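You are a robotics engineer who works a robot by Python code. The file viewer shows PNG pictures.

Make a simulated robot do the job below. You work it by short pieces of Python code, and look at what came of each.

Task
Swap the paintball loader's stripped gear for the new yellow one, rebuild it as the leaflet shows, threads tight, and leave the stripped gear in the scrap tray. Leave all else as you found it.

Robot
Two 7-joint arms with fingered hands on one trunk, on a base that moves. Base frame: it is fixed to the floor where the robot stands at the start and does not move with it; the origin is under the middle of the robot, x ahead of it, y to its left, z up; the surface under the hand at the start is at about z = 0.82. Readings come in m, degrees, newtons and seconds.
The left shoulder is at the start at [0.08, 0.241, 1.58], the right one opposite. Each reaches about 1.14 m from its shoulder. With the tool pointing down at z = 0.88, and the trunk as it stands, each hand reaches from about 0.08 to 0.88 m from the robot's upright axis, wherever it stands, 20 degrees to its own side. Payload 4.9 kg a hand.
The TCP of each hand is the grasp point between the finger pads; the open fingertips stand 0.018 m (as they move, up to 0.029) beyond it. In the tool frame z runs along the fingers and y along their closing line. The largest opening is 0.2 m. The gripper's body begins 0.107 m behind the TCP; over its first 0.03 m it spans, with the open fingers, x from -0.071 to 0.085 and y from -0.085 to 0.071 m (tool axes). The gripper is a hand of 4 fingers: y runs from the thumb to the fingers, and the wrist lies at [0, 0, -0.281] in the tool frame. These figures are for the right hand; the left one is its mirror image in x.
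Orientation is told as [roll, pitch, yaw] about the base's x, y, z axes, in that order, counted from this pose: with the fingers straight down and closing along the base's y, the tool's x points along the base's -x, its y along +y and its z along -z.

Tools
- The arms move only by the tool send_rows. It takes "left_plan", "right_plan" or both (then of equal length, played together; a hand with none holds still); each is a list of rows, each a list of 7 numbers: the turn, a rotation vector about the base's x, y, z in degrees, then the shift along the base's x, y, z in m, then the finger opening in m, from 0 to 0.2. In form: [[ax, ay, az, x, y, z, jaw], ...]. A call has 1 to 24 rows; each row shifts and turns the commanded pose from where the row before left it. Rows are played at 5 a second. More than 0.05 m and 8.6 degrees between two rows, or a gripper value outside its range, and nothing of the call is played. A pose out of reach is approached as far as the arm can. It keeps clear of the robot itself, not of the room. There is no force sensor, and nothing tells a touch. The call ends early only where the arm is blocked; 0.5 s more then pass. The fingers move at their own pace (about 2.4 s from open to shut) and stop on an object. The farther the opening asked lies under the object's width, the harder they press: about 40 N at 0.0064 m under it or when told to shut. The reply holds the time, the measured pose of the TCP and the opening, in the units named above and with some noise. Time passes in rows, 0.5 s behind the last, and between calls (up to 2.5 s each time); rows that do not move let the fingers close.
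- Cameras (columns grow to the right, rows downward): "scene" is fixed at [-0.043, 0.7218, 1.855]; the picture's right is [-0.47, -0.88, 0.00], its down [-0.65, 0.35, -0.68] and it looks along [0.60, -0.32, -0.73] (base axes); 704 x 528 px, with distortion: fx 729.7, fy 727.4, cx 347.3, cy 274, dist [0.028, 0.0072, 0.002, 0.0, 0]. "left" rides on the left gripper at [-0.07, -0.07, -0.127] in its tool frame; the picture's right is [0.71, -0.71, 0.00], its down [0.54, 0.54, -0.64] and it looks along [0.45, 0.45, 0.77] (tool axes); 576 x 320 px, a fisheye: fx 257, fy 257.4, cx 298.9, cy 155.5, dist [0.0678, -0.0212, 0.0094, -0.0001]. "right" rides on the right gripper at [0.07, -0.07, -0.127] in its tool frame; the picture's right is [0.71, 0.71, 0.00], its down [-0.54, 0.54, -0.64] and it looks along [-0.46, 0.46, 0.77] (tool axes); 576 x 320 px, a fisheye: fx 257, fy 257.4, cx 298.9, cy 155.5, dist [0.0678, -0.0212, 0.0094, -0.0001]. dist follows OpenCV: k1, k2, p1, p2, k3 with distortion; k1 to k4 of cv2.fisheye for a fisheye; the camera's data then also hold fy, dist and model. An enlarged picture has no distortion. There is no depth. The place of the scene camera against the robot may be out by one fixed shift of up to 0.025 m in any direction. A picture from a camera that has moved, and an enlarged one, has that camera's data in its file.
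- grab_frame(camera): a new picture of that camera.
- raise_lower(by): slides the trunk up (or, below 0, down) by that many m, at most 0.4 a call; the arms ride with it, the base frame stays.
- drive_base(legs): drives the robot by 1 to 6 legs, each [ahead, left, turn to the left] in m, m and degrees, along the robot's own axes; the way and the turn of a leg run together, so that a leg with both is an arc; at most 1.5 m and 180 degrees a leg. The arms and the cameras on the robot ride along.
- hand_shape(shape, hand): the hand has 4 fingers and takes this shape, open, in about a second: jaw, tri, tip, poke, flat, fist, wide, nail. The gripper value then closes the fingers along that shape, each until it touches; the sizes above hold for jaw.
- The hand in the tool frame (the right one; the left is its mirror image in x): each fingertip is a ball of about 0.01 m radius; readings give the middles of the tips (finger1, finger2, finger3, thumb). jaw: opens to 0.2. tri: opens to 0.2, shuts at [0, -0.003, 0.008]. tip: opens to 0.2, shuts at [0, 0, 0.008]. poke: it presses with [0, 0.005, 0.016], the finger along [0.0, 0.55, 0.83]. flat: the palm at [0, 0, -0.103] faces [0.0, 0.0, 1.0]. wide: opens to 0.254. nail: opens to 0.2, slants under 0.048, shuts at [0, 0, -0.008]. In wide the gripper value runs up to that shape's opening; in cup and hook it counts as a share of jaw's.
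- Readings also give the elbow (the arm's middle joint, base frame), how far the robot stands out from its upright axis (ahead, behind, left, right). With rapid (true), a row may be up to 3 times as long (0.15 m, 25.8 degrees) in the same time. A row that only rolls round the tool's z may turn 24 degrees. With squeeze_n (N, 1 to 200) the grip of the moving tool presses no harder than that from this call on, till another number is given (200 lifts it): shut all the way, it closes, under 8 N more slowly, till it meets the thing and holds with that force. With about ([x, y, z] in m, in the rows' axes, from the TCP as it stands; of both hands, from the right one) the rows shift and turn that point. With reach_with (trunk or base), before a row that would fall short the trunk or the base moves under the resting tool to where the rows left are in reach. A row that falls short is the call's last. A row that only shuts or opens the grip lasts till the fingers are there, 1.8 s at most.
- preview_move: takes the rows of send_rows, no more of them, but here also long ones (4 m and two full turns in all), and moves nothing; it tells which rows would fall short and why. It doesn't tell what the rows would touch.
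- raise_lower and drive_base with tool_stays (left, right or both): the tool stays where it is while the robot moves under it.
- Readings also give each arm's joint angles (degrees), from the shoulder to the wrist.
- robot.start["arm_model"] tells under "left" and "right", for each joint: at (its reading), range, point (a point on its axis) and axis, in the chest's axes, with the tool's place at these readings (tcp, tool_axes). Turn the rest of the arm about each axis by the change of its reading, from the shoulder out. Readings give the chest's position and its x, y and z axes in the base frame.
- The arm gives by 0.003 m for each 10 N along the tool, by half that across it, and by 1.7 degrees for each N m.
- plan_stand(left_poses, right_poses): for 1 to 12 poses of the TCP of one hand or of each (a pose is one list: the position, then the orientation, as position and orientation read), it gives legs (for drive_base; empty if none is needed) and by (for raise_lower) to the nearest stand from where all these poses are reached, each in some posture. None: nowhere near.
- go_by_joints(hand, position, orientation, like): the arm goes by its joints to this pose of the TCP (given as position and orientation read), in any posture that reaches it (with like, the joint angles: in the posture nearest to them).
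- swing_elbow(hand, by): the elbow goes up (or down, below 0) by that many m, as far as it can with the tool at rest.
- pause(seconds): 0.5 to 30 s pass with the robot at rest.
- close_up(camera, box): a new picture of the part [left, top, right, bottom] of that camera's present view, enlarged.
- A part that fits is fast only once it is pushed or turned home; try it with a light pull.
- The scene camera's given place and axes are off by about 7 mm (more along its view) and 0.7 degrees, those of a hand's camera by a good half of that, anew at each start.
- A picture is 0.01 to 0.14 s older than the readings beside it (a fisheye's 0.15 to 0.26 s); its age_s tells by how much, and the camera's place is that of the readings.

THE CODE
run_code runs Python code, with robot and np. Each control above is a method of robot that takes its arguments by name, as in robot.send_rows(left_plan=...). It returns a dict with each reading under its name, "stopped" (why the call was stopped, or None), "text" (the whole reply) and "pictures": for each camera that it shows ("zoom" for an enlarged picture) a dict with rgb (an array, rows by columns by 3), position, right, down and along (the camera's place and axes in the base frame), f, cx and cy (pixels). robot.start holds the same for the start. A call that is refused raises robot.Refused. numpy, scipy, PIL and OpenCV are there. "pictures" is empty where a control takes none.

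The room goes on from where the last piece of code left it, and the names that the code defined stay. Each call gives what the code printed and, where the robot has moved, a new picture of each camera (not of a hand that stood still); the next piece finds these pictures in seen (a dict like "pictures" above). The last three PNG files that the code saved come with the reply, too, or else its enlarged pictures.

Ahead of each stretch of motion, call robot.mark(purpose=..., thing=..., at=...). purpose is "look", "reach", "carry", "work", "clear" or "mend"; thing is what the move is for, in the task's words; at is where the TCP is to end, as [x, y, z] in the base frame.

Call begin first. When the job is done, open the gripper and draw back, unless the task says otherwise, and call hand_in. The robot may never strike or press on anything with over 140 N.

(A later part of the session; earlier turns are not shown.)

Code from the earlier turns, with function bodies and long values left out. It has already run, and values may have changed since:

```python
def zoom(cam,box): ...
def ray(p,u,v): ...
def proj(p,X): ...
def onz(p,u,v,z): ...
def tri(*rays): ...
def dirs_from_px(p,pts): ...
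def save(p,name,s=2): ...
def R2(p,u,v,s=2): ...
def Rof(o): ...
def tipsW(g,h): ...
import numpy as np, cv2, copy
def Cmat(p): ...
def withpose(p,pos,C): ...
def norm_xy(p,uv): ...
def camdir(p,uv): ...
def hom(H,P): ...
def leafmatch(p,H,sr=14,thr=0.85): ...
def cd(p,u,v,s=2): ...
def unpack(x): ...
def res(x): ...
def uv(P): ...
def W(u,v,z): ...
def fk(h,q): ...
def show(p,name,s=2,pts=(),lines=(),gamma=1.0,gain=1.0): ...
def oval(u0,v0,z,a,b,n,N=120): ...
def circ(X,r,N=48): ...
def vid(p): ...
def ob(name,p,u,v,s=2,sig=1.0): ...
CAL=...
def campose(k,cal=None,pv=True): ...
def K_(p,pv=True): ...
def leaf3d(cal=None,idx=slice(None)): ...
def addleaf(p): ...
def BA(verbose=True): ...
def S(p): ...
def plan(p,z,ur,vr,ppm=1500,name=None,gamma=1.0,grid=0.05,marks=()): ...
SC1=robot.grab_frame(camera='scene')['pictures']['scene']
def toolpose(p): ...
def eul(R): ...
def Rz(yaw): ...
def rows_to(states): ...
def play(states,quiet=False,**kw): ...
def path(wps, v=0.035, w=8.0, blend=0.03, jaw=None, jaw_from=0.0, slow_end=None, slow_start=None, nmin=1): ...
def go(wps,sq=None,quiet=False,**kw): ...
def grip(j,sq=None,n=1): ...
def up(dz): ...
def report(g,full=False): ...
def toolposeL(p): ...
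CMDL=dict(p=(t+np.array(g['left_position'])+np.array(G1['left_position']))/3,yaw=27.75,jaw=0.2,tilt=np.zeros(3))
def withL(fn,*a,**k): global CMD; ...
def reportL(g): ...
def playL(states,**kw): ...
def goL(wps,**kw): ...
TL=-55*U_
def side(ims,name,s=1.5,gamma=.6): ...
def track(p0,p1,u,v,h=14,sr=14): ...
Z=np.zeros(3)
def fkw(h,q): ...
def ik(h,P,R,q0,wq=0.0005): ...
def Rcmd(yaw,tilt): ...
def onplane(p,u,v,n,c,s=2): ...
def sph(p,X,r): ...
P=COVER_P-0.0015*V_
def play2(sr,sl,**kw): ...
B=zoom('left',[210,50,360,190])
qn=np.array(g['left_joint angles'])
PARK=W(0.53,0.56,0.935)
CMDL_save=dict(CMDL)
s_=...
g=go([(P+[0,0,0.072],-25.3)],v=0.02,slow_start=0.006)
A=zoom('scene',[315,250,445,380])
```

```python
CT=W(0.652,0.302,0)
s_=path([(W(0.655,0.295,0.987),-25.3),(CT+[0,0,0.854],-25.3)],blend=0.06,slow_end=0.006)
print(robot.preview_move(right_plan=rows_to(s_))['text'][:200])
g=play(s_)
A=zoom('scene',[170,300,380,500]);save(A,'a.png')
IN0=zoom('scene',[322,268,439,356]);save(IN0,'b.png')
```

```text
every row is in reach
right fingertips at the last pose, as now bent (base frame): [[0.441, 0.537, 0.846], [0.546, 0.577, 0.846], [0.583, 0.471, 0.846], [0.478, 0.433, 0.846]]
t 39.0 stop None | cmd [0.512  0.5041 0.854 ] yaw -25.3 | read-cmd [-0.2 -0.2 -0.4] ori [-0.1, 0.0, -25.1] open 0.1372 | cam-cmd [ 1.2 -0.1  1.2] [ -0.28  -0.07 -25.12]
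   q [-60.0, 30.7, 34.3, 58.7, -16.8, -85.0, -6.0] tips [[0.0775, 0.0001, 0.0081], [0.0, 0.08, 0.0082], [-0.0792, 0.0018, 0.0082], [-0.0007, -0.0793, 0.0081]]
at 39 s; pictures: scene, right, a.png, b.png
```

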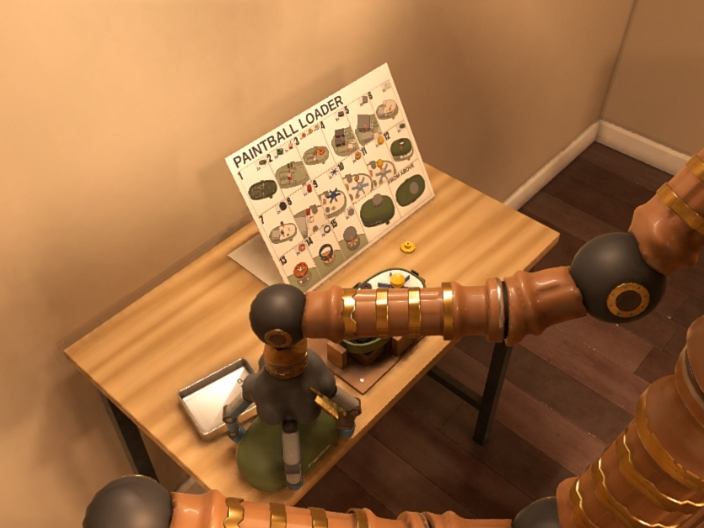

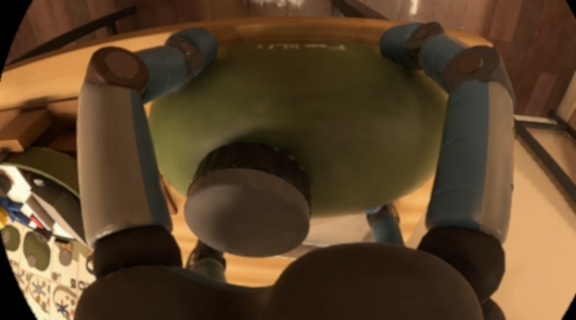

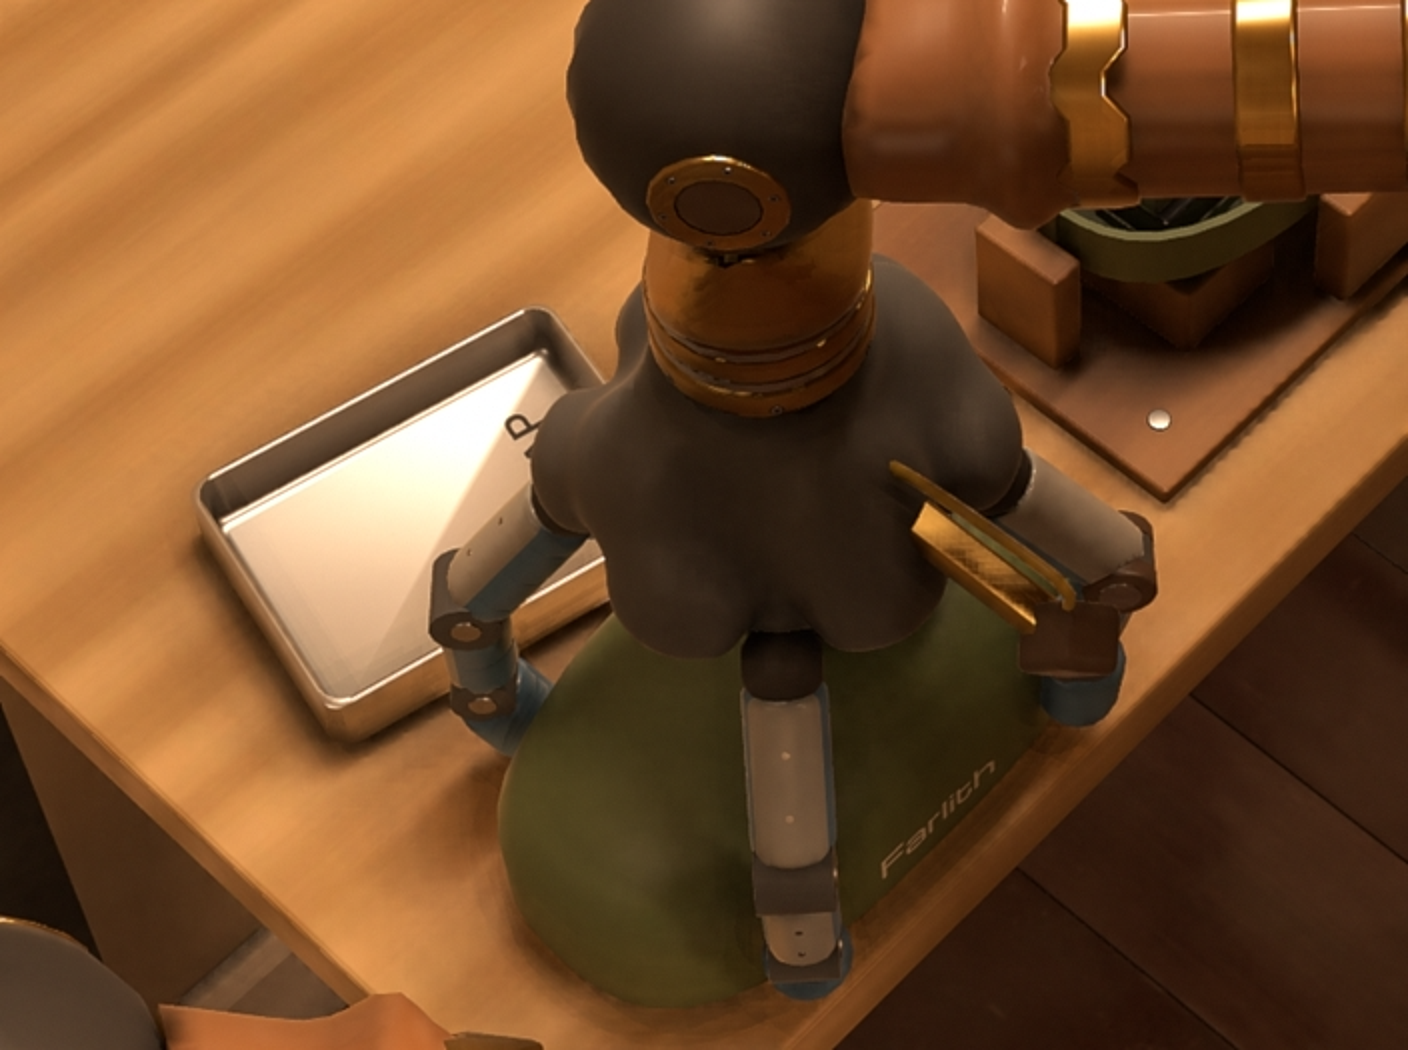

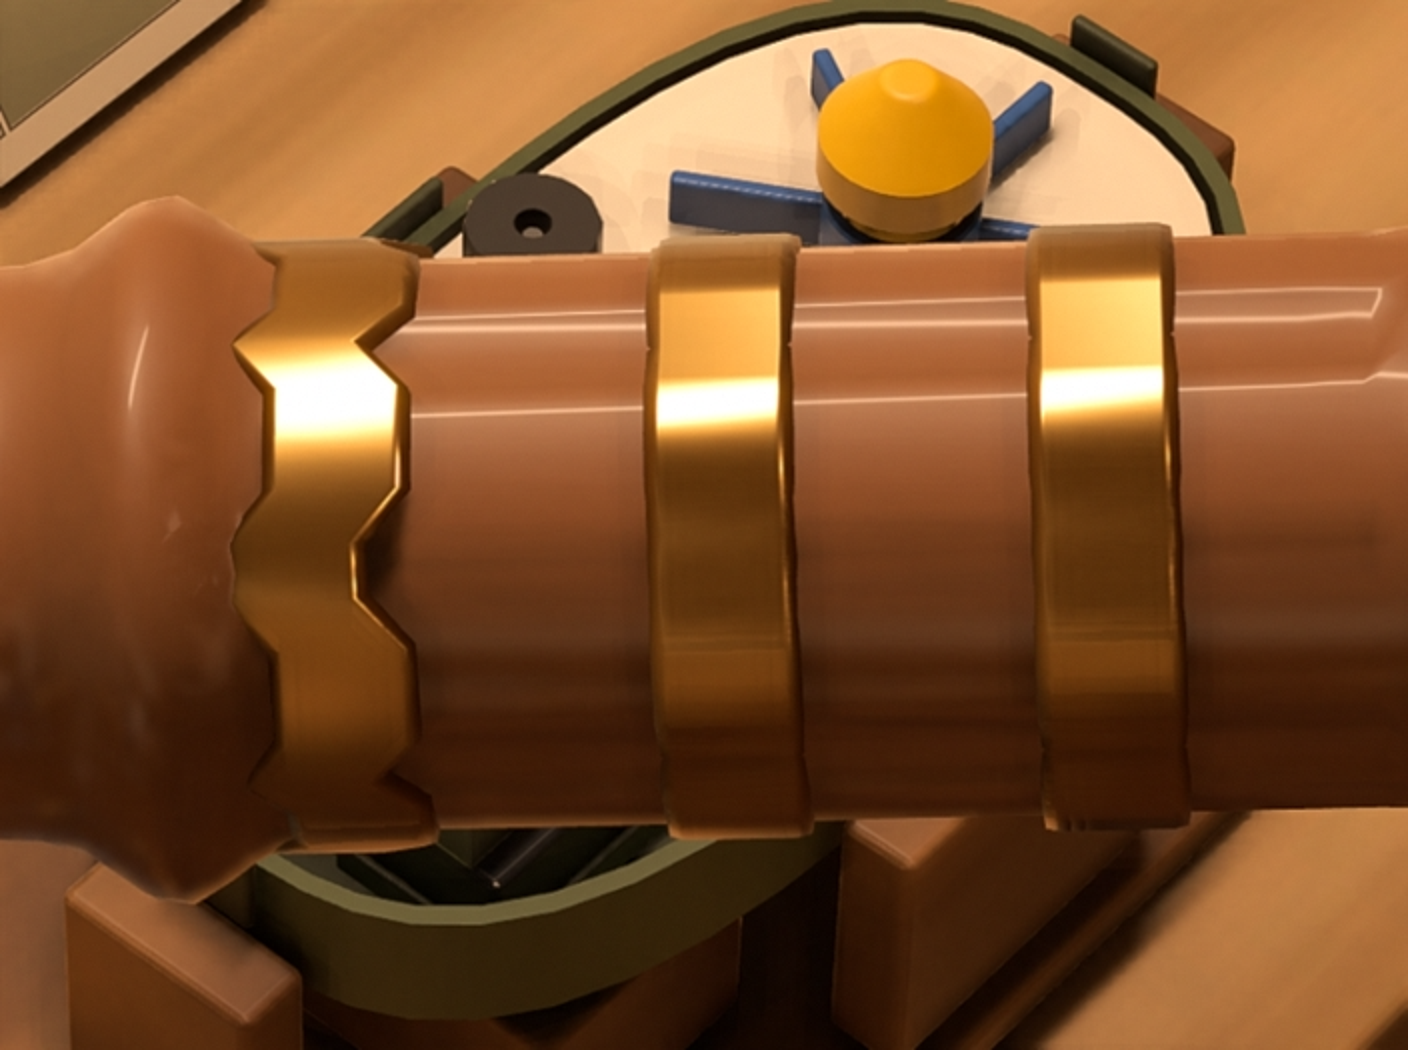

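```python
g=go([(CT+[0,0,0.845],-25.3)],v=0.004,slow_end=0.002,slow_start=0.004)
CV3=zoom('right',[175,0,425,180])
robot.mark(purpose='clear',thing='paintball loader cover',at=list(CT+[0,0,0.95]))
g=grip(0.168)
CV4=zoom('right',[175,0,425,180]);print(track(CV3,CV4,290,224,(90,10),8))
A=zoom('scene',[170,300,380,500]);save(A,'a.png')
```

```text
t 40.1 stop None | cmd [0.512  0.5041 0.845 ] yaw -25.3 | read-cmd [ 0.9  0.9 -0.1] ori [-0.1, 0.0, -25.1] open 0.1373 | cam-cmd [1.6 1.1 1.5] [ -0.13   0.01 -25.19]
   q [-59.5, 30.9, 34.1, 56.9, -16.9, -83.5, -5.9] tips [[0.0775, 0.0001, 0.0081], [0.0, 0.08, 0.0082], [-0.0792, 0.0018, 0.0082], [-0.0007, -0.0793, 0.0081]]
t 41.6 stop None | cmd [0.512  0.5041 0.845 ] yaw -25.3 | read-cmd [ 0.5  0.7 -0.2] ori [-0.1, 0.0, -25.1] open 0.1671 | cam-cmd [1.3 0.8 1.5] [ -0.15  -0.03 -25.18]
   q [-59.6, 30.9, 34.1, 56.9, -16.9, -83.5, -5.8] tips [[0.0938, 0.0003, 0.0075], [0.0004, 0.0941, 0.0081], [-0.0944, 0.0, 0.008], [-0.0008, -0.0942, 0.0082]]
(array([-1.233 ,  1.0934], dtype=float32), 0.9800147414207458)
at 42 s; pictures: scene, right, a.png
```

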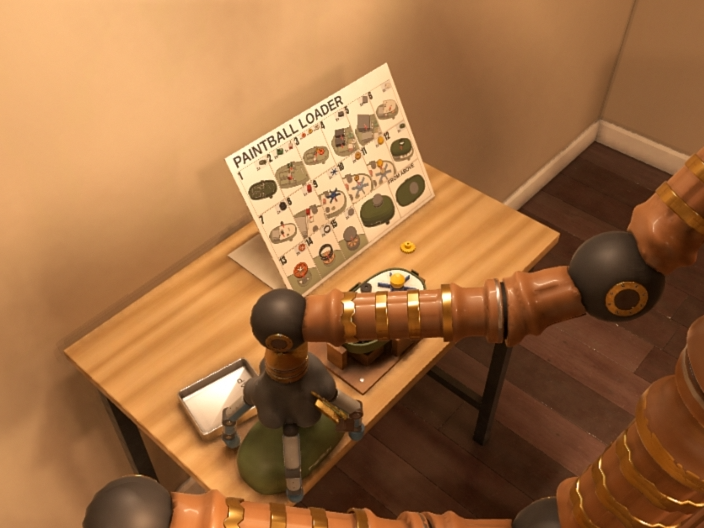

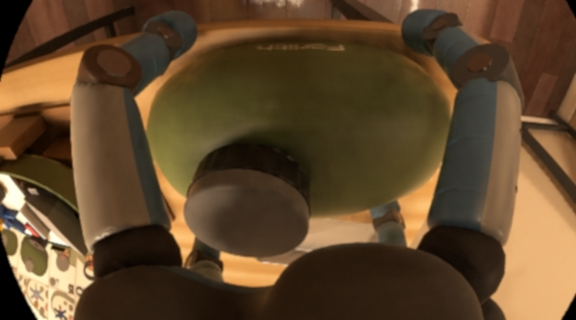

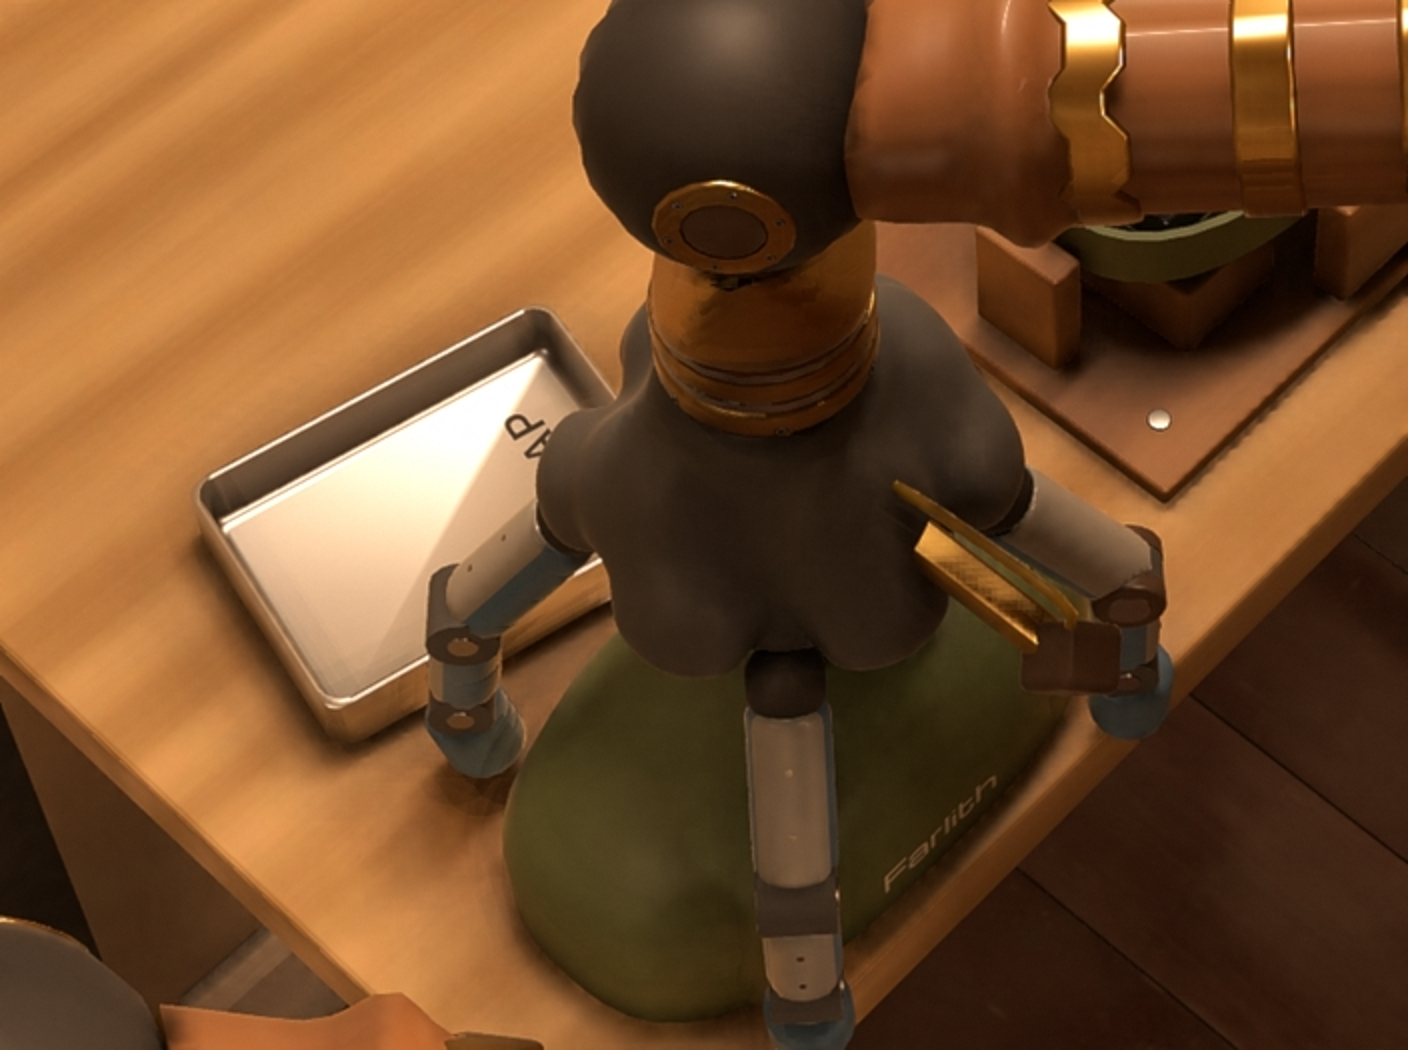

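```python
robot.mark(purpose='reach',thing='cone on the paddle shaft',at=list(W(0.702,-0.012,0.92)))
g=go([(CT+[0,0,0.955],-25.3),(W(0.69,0.10,0.985),-115.3)],blend=0.035)
V3=zoom('right',[190,30,400,230]);show(V3,'a.png',gamma=.7)
V3b=zoom('right',[240,100,360,210]);show(V3b,'b.png',gamma=.7)
```

```text
t 45.1 stop None | cmd [0.6159 0.3267 0.985 ] yaw -115.3 | read-cmd [ 0.4 -0.3  0.5] ori [0.0, 0.2, -115.2] open 0.1675 | cam-cmd [0.4 0.7 1. ] [   0.03    0.22 -115.14]
   q [-70.9, 23.2, 60.4, 97.3, -20.9, -107.6, 58.6] tips [[0.0938, 0.0003, 0.0075], [0.0004, 0.0941, 0.0081], [-0.0944, 0.0, 0.008], [-0.0008, -0.0942, 0.0082]]
at 45 s; pictures: scene, right, a.png, b.png
```

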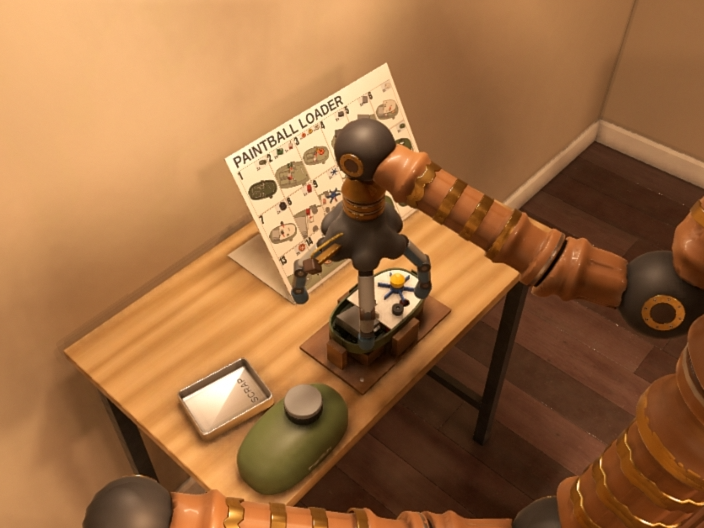

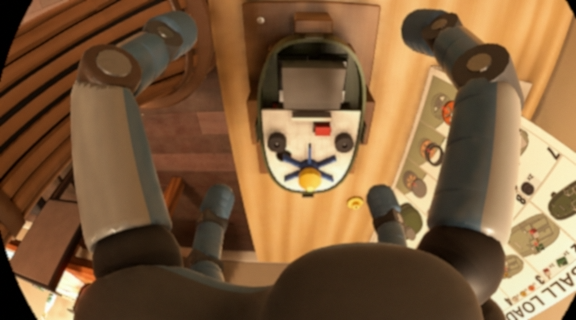

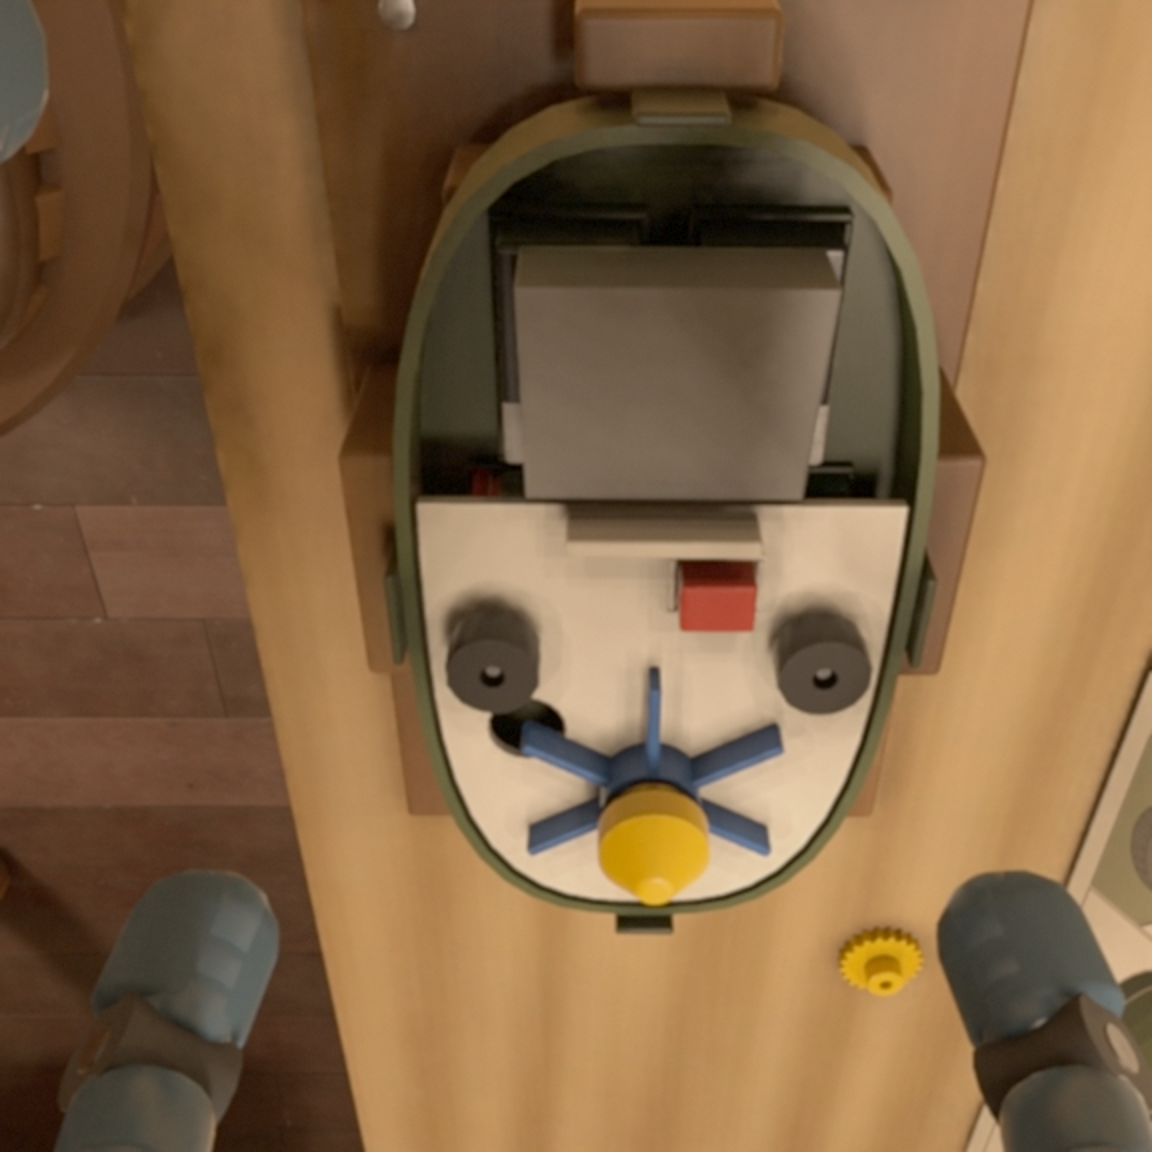

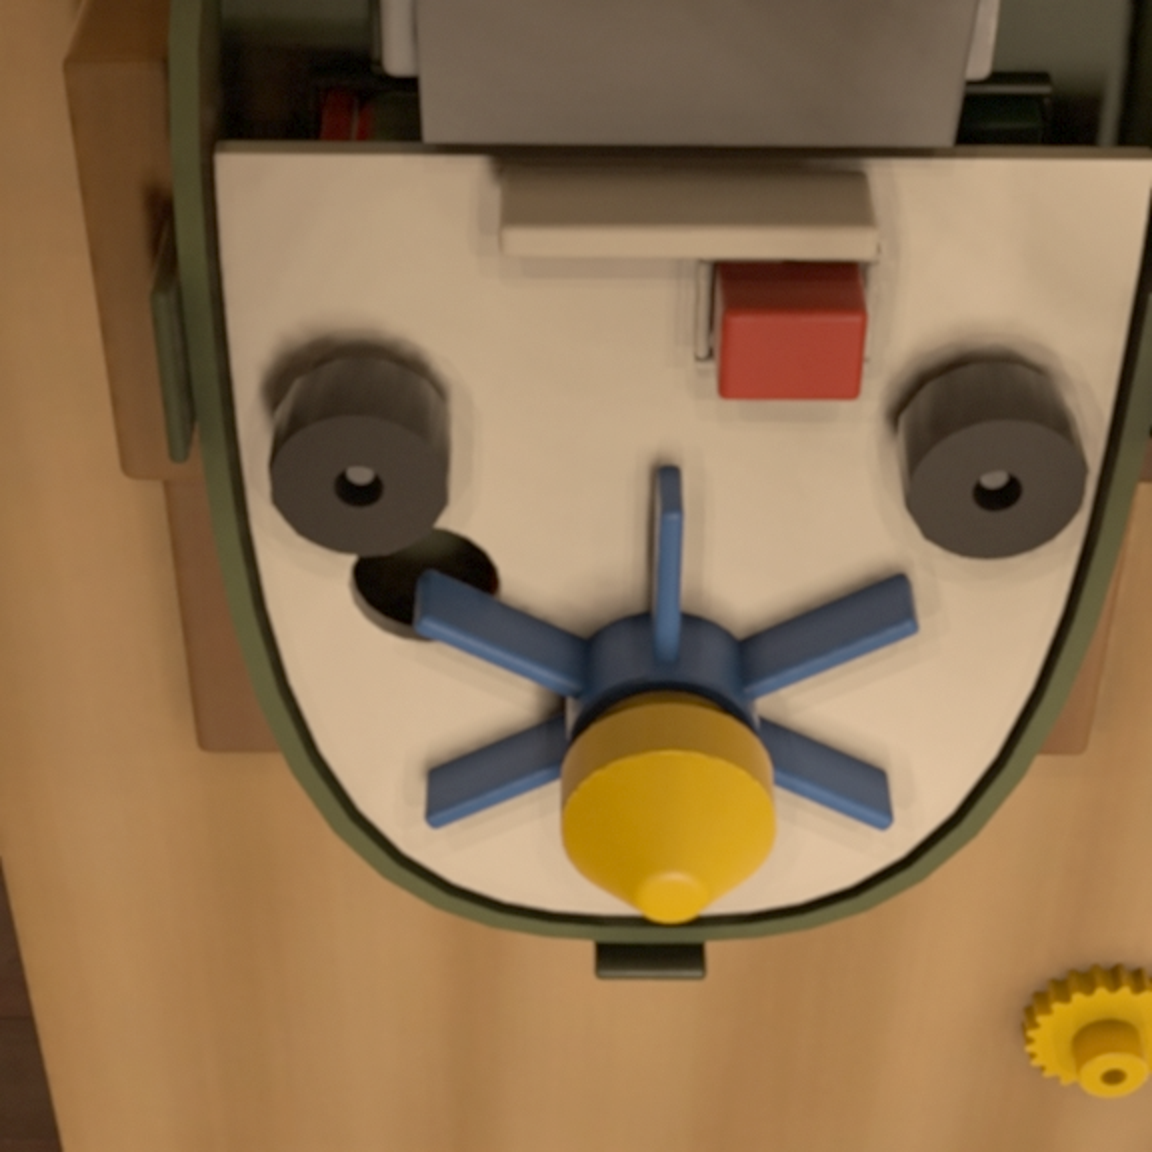

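```python
I1=zoom('scene',[360,262,440,322]);show(I1,'a.png',gamma=.8)
V3c=zoom('right',[385,80,450,220]);V3d=zoom('right',[505,120,576,260]);print(V3c['f'],V3d['f'],addleaf(V3c),addleaf(V3d))
V3e=zoom('right',[235,0,300,50]);save(V3e,'b.png',1)
I2=zoom('scene',[320,285,410,360]);show(I2,'c.png',gamma=.7)
```

```text
936.1 660.9 11 19
at 45 s; pictures: a.png, b.png, c.png
```

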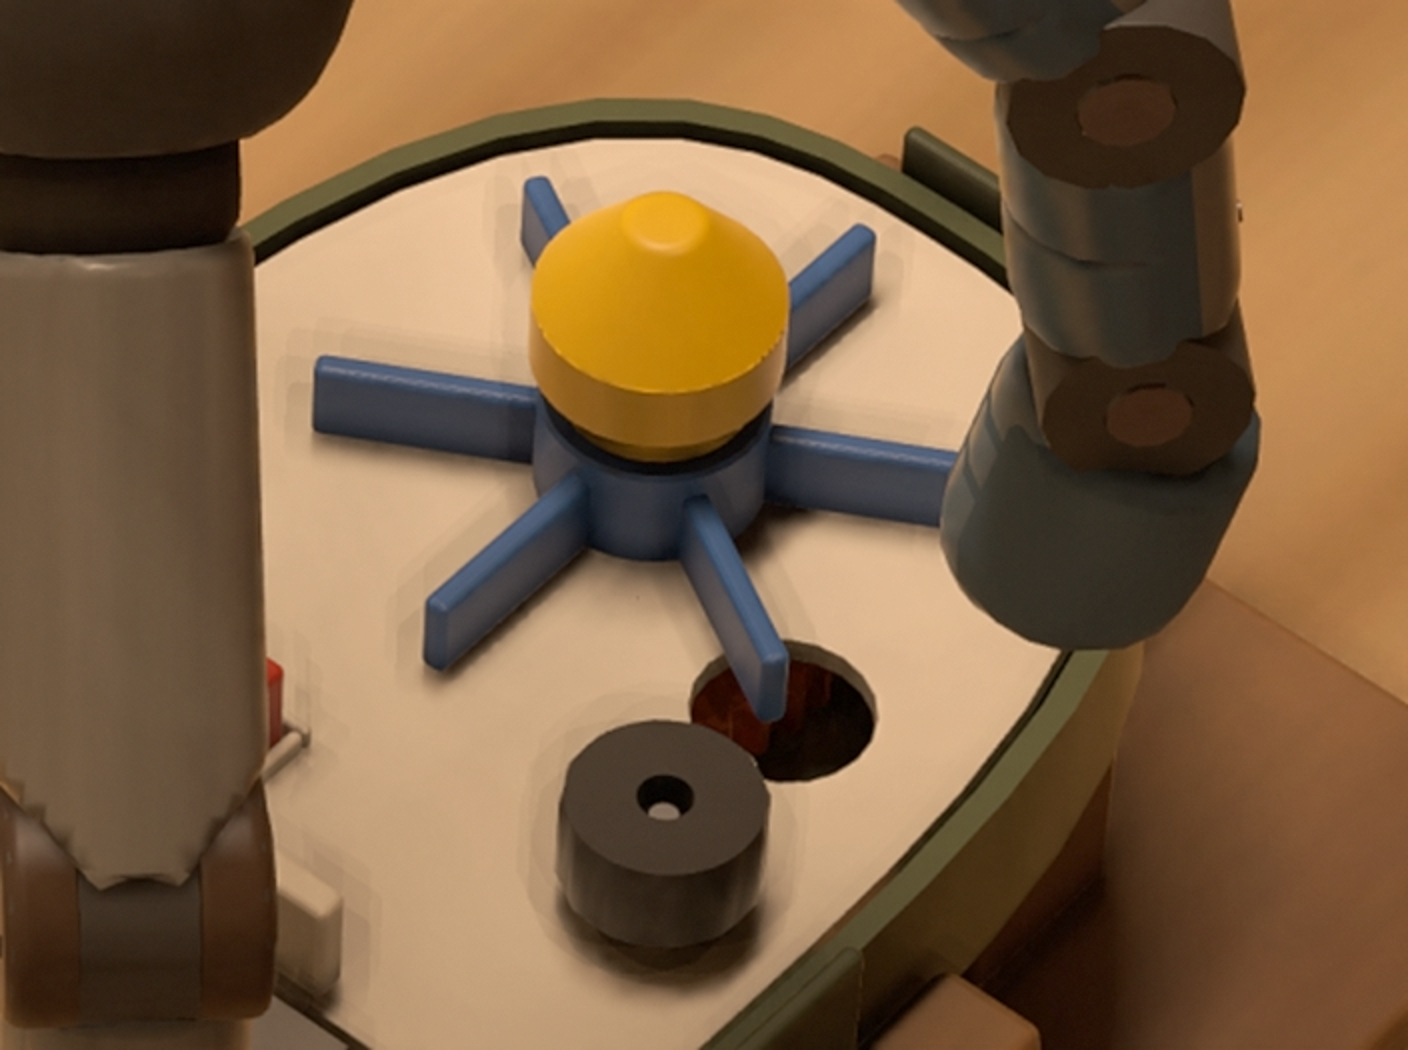

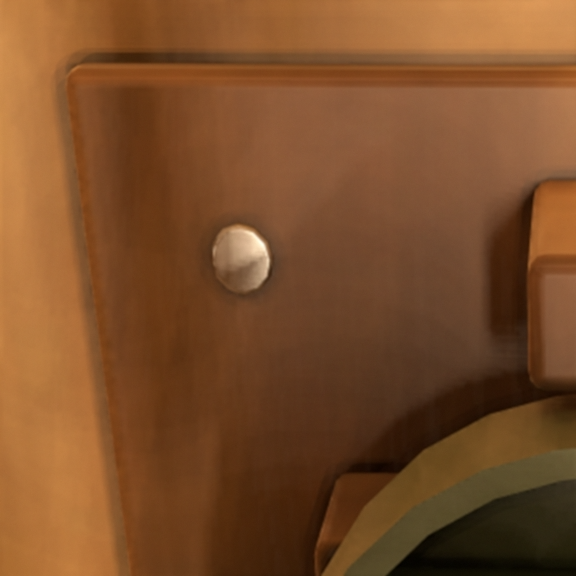

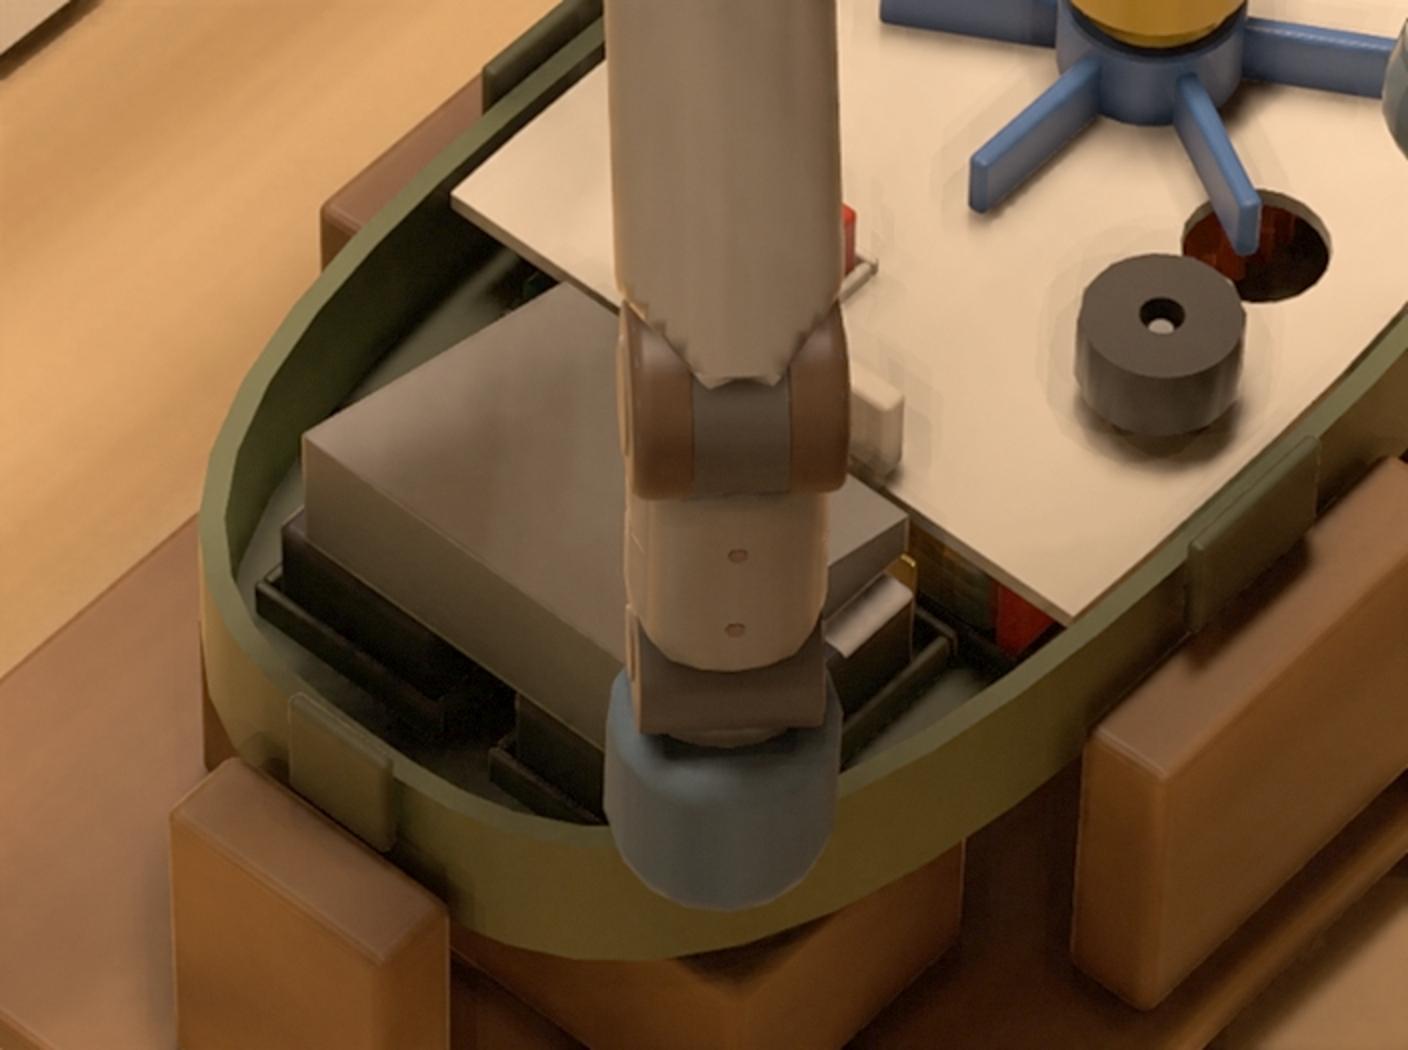

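```python
ob('cone',I1,663,221,sig=3);ob('cone',V3b,671,895,sig=2)
ob('nutN',I1,665,796,sig=2);ob('nutN',V3b,359,487);ob('nutF',IN0,532,222,sig=2);ob('nutF',V3b,997,491)
ob('deckF',I2,451,196,sig=3);ob('deckF',V3,908,505,sig=2);ob('deckN',I2,1072,617,sig=3);ob('deckN',V3b,216,153,sig=2)
ob('rampF',I2,304,435,sig=3);ob('rampF',V3,838,288,sig=2);ob('feed',I1,784,710,sig=3);ob('feed',V3b,425,583,sig=2)
ob('gear',V3b,1114,1076,sig=1.5);ob('screw_nl',V3e,241.5,258.5,1,sig=2)
BA()
```

```text
rms 0.5420578778540334 scene [-0.0113 -0.0103 -0.0087 -0.0005 -0.0056 -0.0028] mount [-0.0002  0.0019  0.0021 -0.0034 -0.0035 -0.0013] +- [0.0005 0.0011 0.0014 0.0011 0.0017 0.0019]
  view [ 0.516 -0.001  1.164] [-0.5 -0.2 -0.4] [ 0.05  0.04 -0.05]
  view [0.549 0.301 1.164] [0.1 0.2 0.4] [-0.06 -0.04 -0.07]
  view [0.554 0.239 1.114] [ 0.3  0.1 -0.7] [ 0.02  0.   -0.02]
  view [0.582 0.42  1.113] [-0.1 -0.2  0.8] [-0.05  0.02  0.16]
   F [0.5875 0.2774 0.9001] uv [0.6466 0.0631] sd mm [0.5 0.6 1.8] [0.5, 1.1, 0.6]
   c_fl [0.6763 0.4149 0.8239] uv [0.7766 0.1626] sd mm [1.  0.8 2.2] [0.2, 0.2]
   c_nl [0.5375 0.3651 0.8231] uv [0.6291 0.1625] sd mm [0.6 0.7 2. ] [0.5, 0.4, 0.5, 0.4]
   c_nr [0.6208 0.1333 0.8238] uv [ 0.6294 -0.0838] sd mm [0.7 0.7 2. ] [1.0, 2.2, 1.3]
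   cone [0.6647 0.227  0.9246] uv [ 0.7023 -0.0103] sd mm [0.7 0.7 1.9] [0.5, 0.4]
   deckF [0.6881 0.3143 0.8847] uv [0.7538 0.064 ] sd mm [1.4 1.  2.7] [0.2, 0.2]
   deckN [0.5921 0.2809 0.8862] uv [0.6521 0.0649] sd mm [0.5 0.6 1.9] [0.4, 0.2]
   feed [0.6318 0.2306 0.8861] uv [0.6726 0.0042] sd mm [0.6 0.7 1.9] [0.5, 0.4]
   gear [0.7993 0.117  0.8331] uv [ 0.792  -0.1593] sd mm [0.9 0.8 1.8] [0.7, 0.4, 0.4, 0.9]
   nutF [0.6843 0.2784 0.9019] uv [0.7381 0.0314] sd mm [0.7 0.8 2. ] [0.3, 0.1]
   nutN [0.6173 0.254  0.9011] uv [0.6668 0.031 ] sd mm [0.5 0.6 1.8] [0.3, 0.1]
   rampF [0.6473 0.3563 0.905 ] uv [0.7295 0.1172] sd mm [0.8 0.7 2.2] [0.1, 0.0]
   screw_nl [0.5618 0.3539 0.8268] uv [0.6482 0.1438] sd mm [0.5 0.5 1.8] [0.7, 0.3, 0.8, 0.6, 0.6]
   trayP [0.662  0.5398 0.8185] uv [0.8052 0.285 ] sd mm [1.4 1.1 2.6] [0.7, 1.0]
at 45 s; pictures: none, as the robot has not moved
```

```python
CONE=CAL['pts']['cone'].copy();CONE[2]=0
g=go([(CONE+[0,0,0.962],-205.3)],jaw=0.055)
V4=zoom('right',[230,50,370,180])
L=[circ(CONE+[0,0,z],r_) for z,r_ in ((.9145,.013),(.9055,.013),(.9005,.010),(.900,.012),(.887,.012))]
show(K_(V4),'a.png',gamma=.7,lines=L);show(S(I1),'b.png',gamma=.8,lines=L)
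```

```text
t 47.9 stop None | cmd [0.6647 0.227  0.962 ] yaw -205.3 | read-cmd [-0.5 -0.1  0. ] ori [-0.3, -0.2, 154.9] open 0.0546 | cam-cmd [0.8 0.4 1.7] [ -0.14  -0.19 154.87]
   q [-75.8, 31.1, 86.5, 101.1, -31.3, -101.2, 125.9] tips [[0.0376, -0.0001, 0.0086], [-0.0003, 0.037, 0.008], [-0.0358, -0.0006, 0.0076], [0.0002, -0.0379, 0.008]]
at 48 s; pictures: scene, right, a.png, b.png
```

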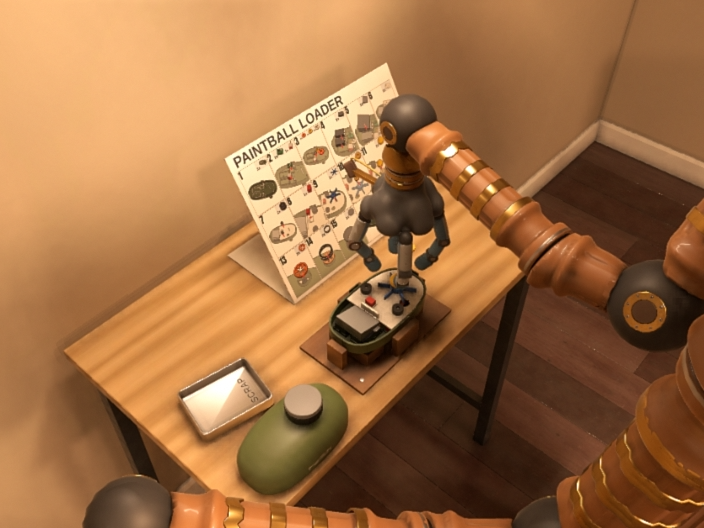

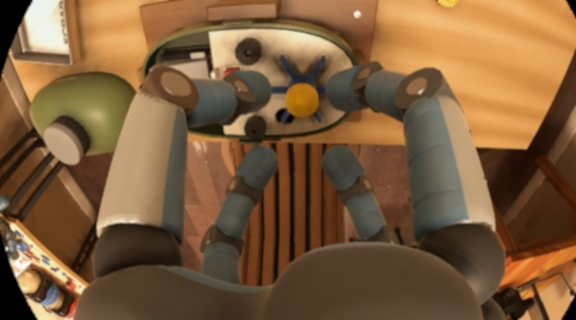

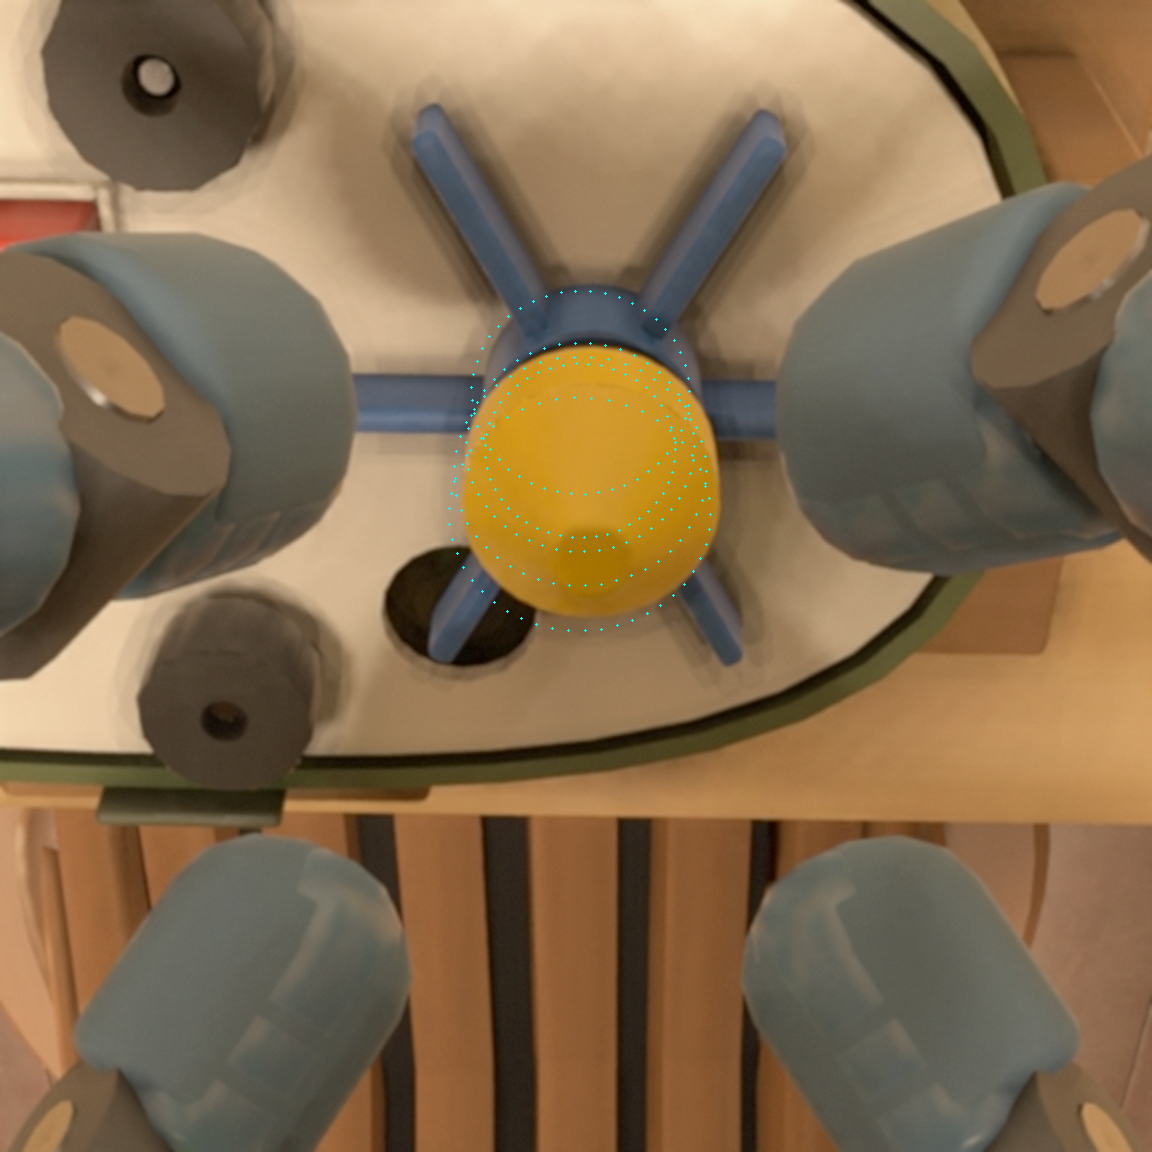

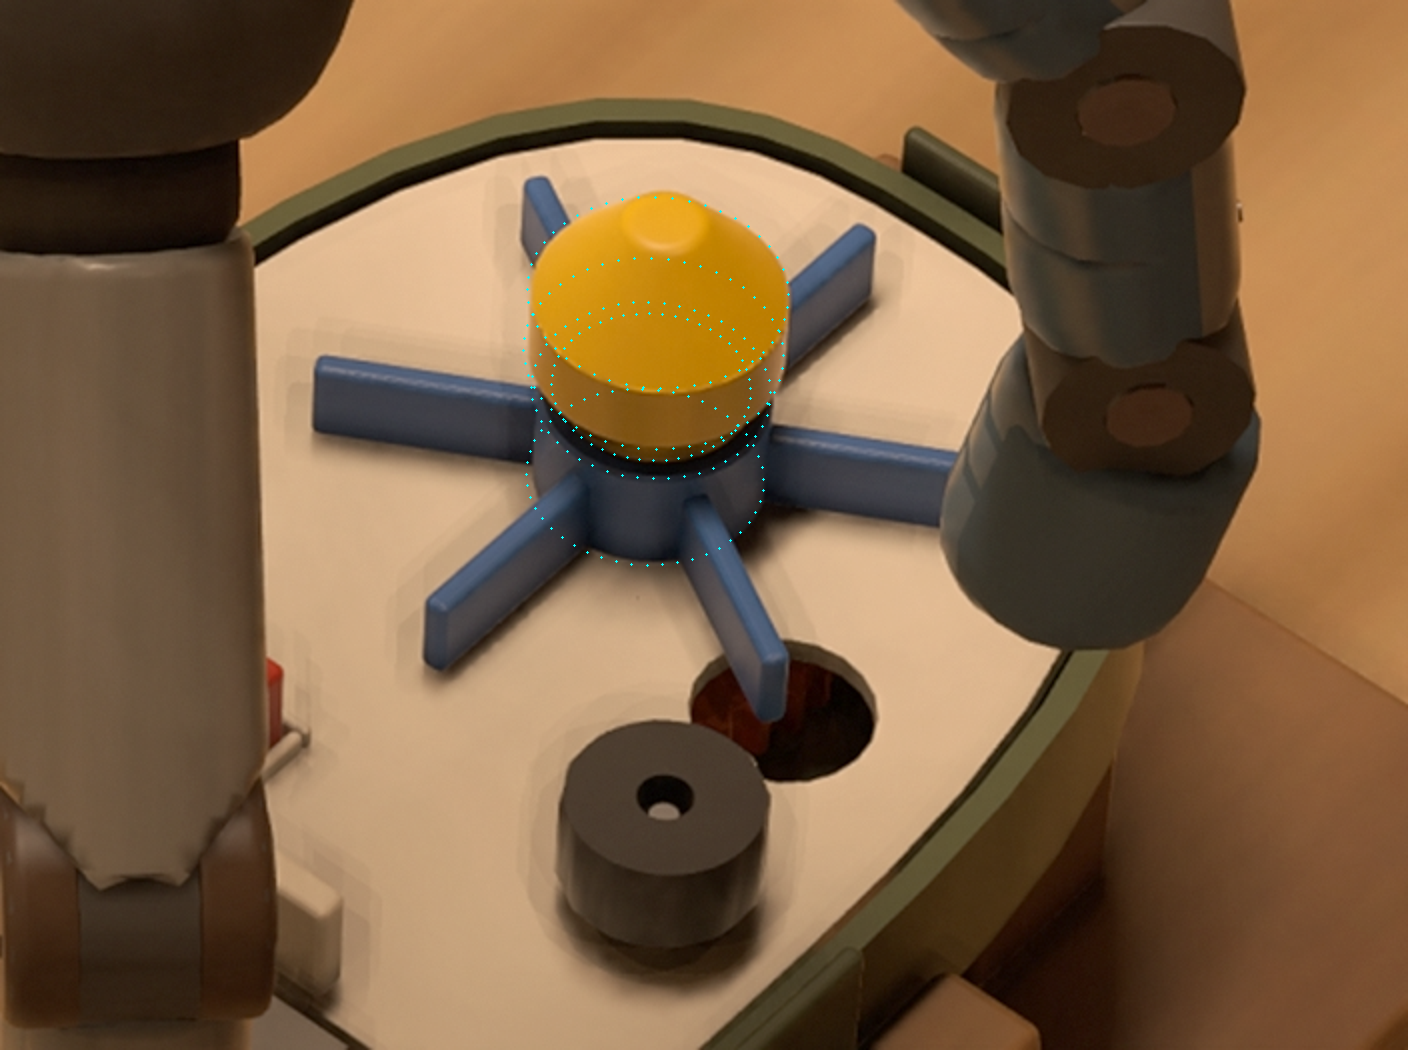

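```python
ob('cone',V4,592,561,sig=3);ob('nutF',V4,151,84,sig=2);ob('nutN',V4,224,720,sig=2);ob('feed',V4,461,613,sig=3)
V4b=zoom('right',[335,0,385,40]);save(V4b,'a.png',1);V4c=zoom('right',[420,0,480,30]);save(V4c,'b.png',1)
```

```text
at 48 s; pictures: a.png, b.png
```

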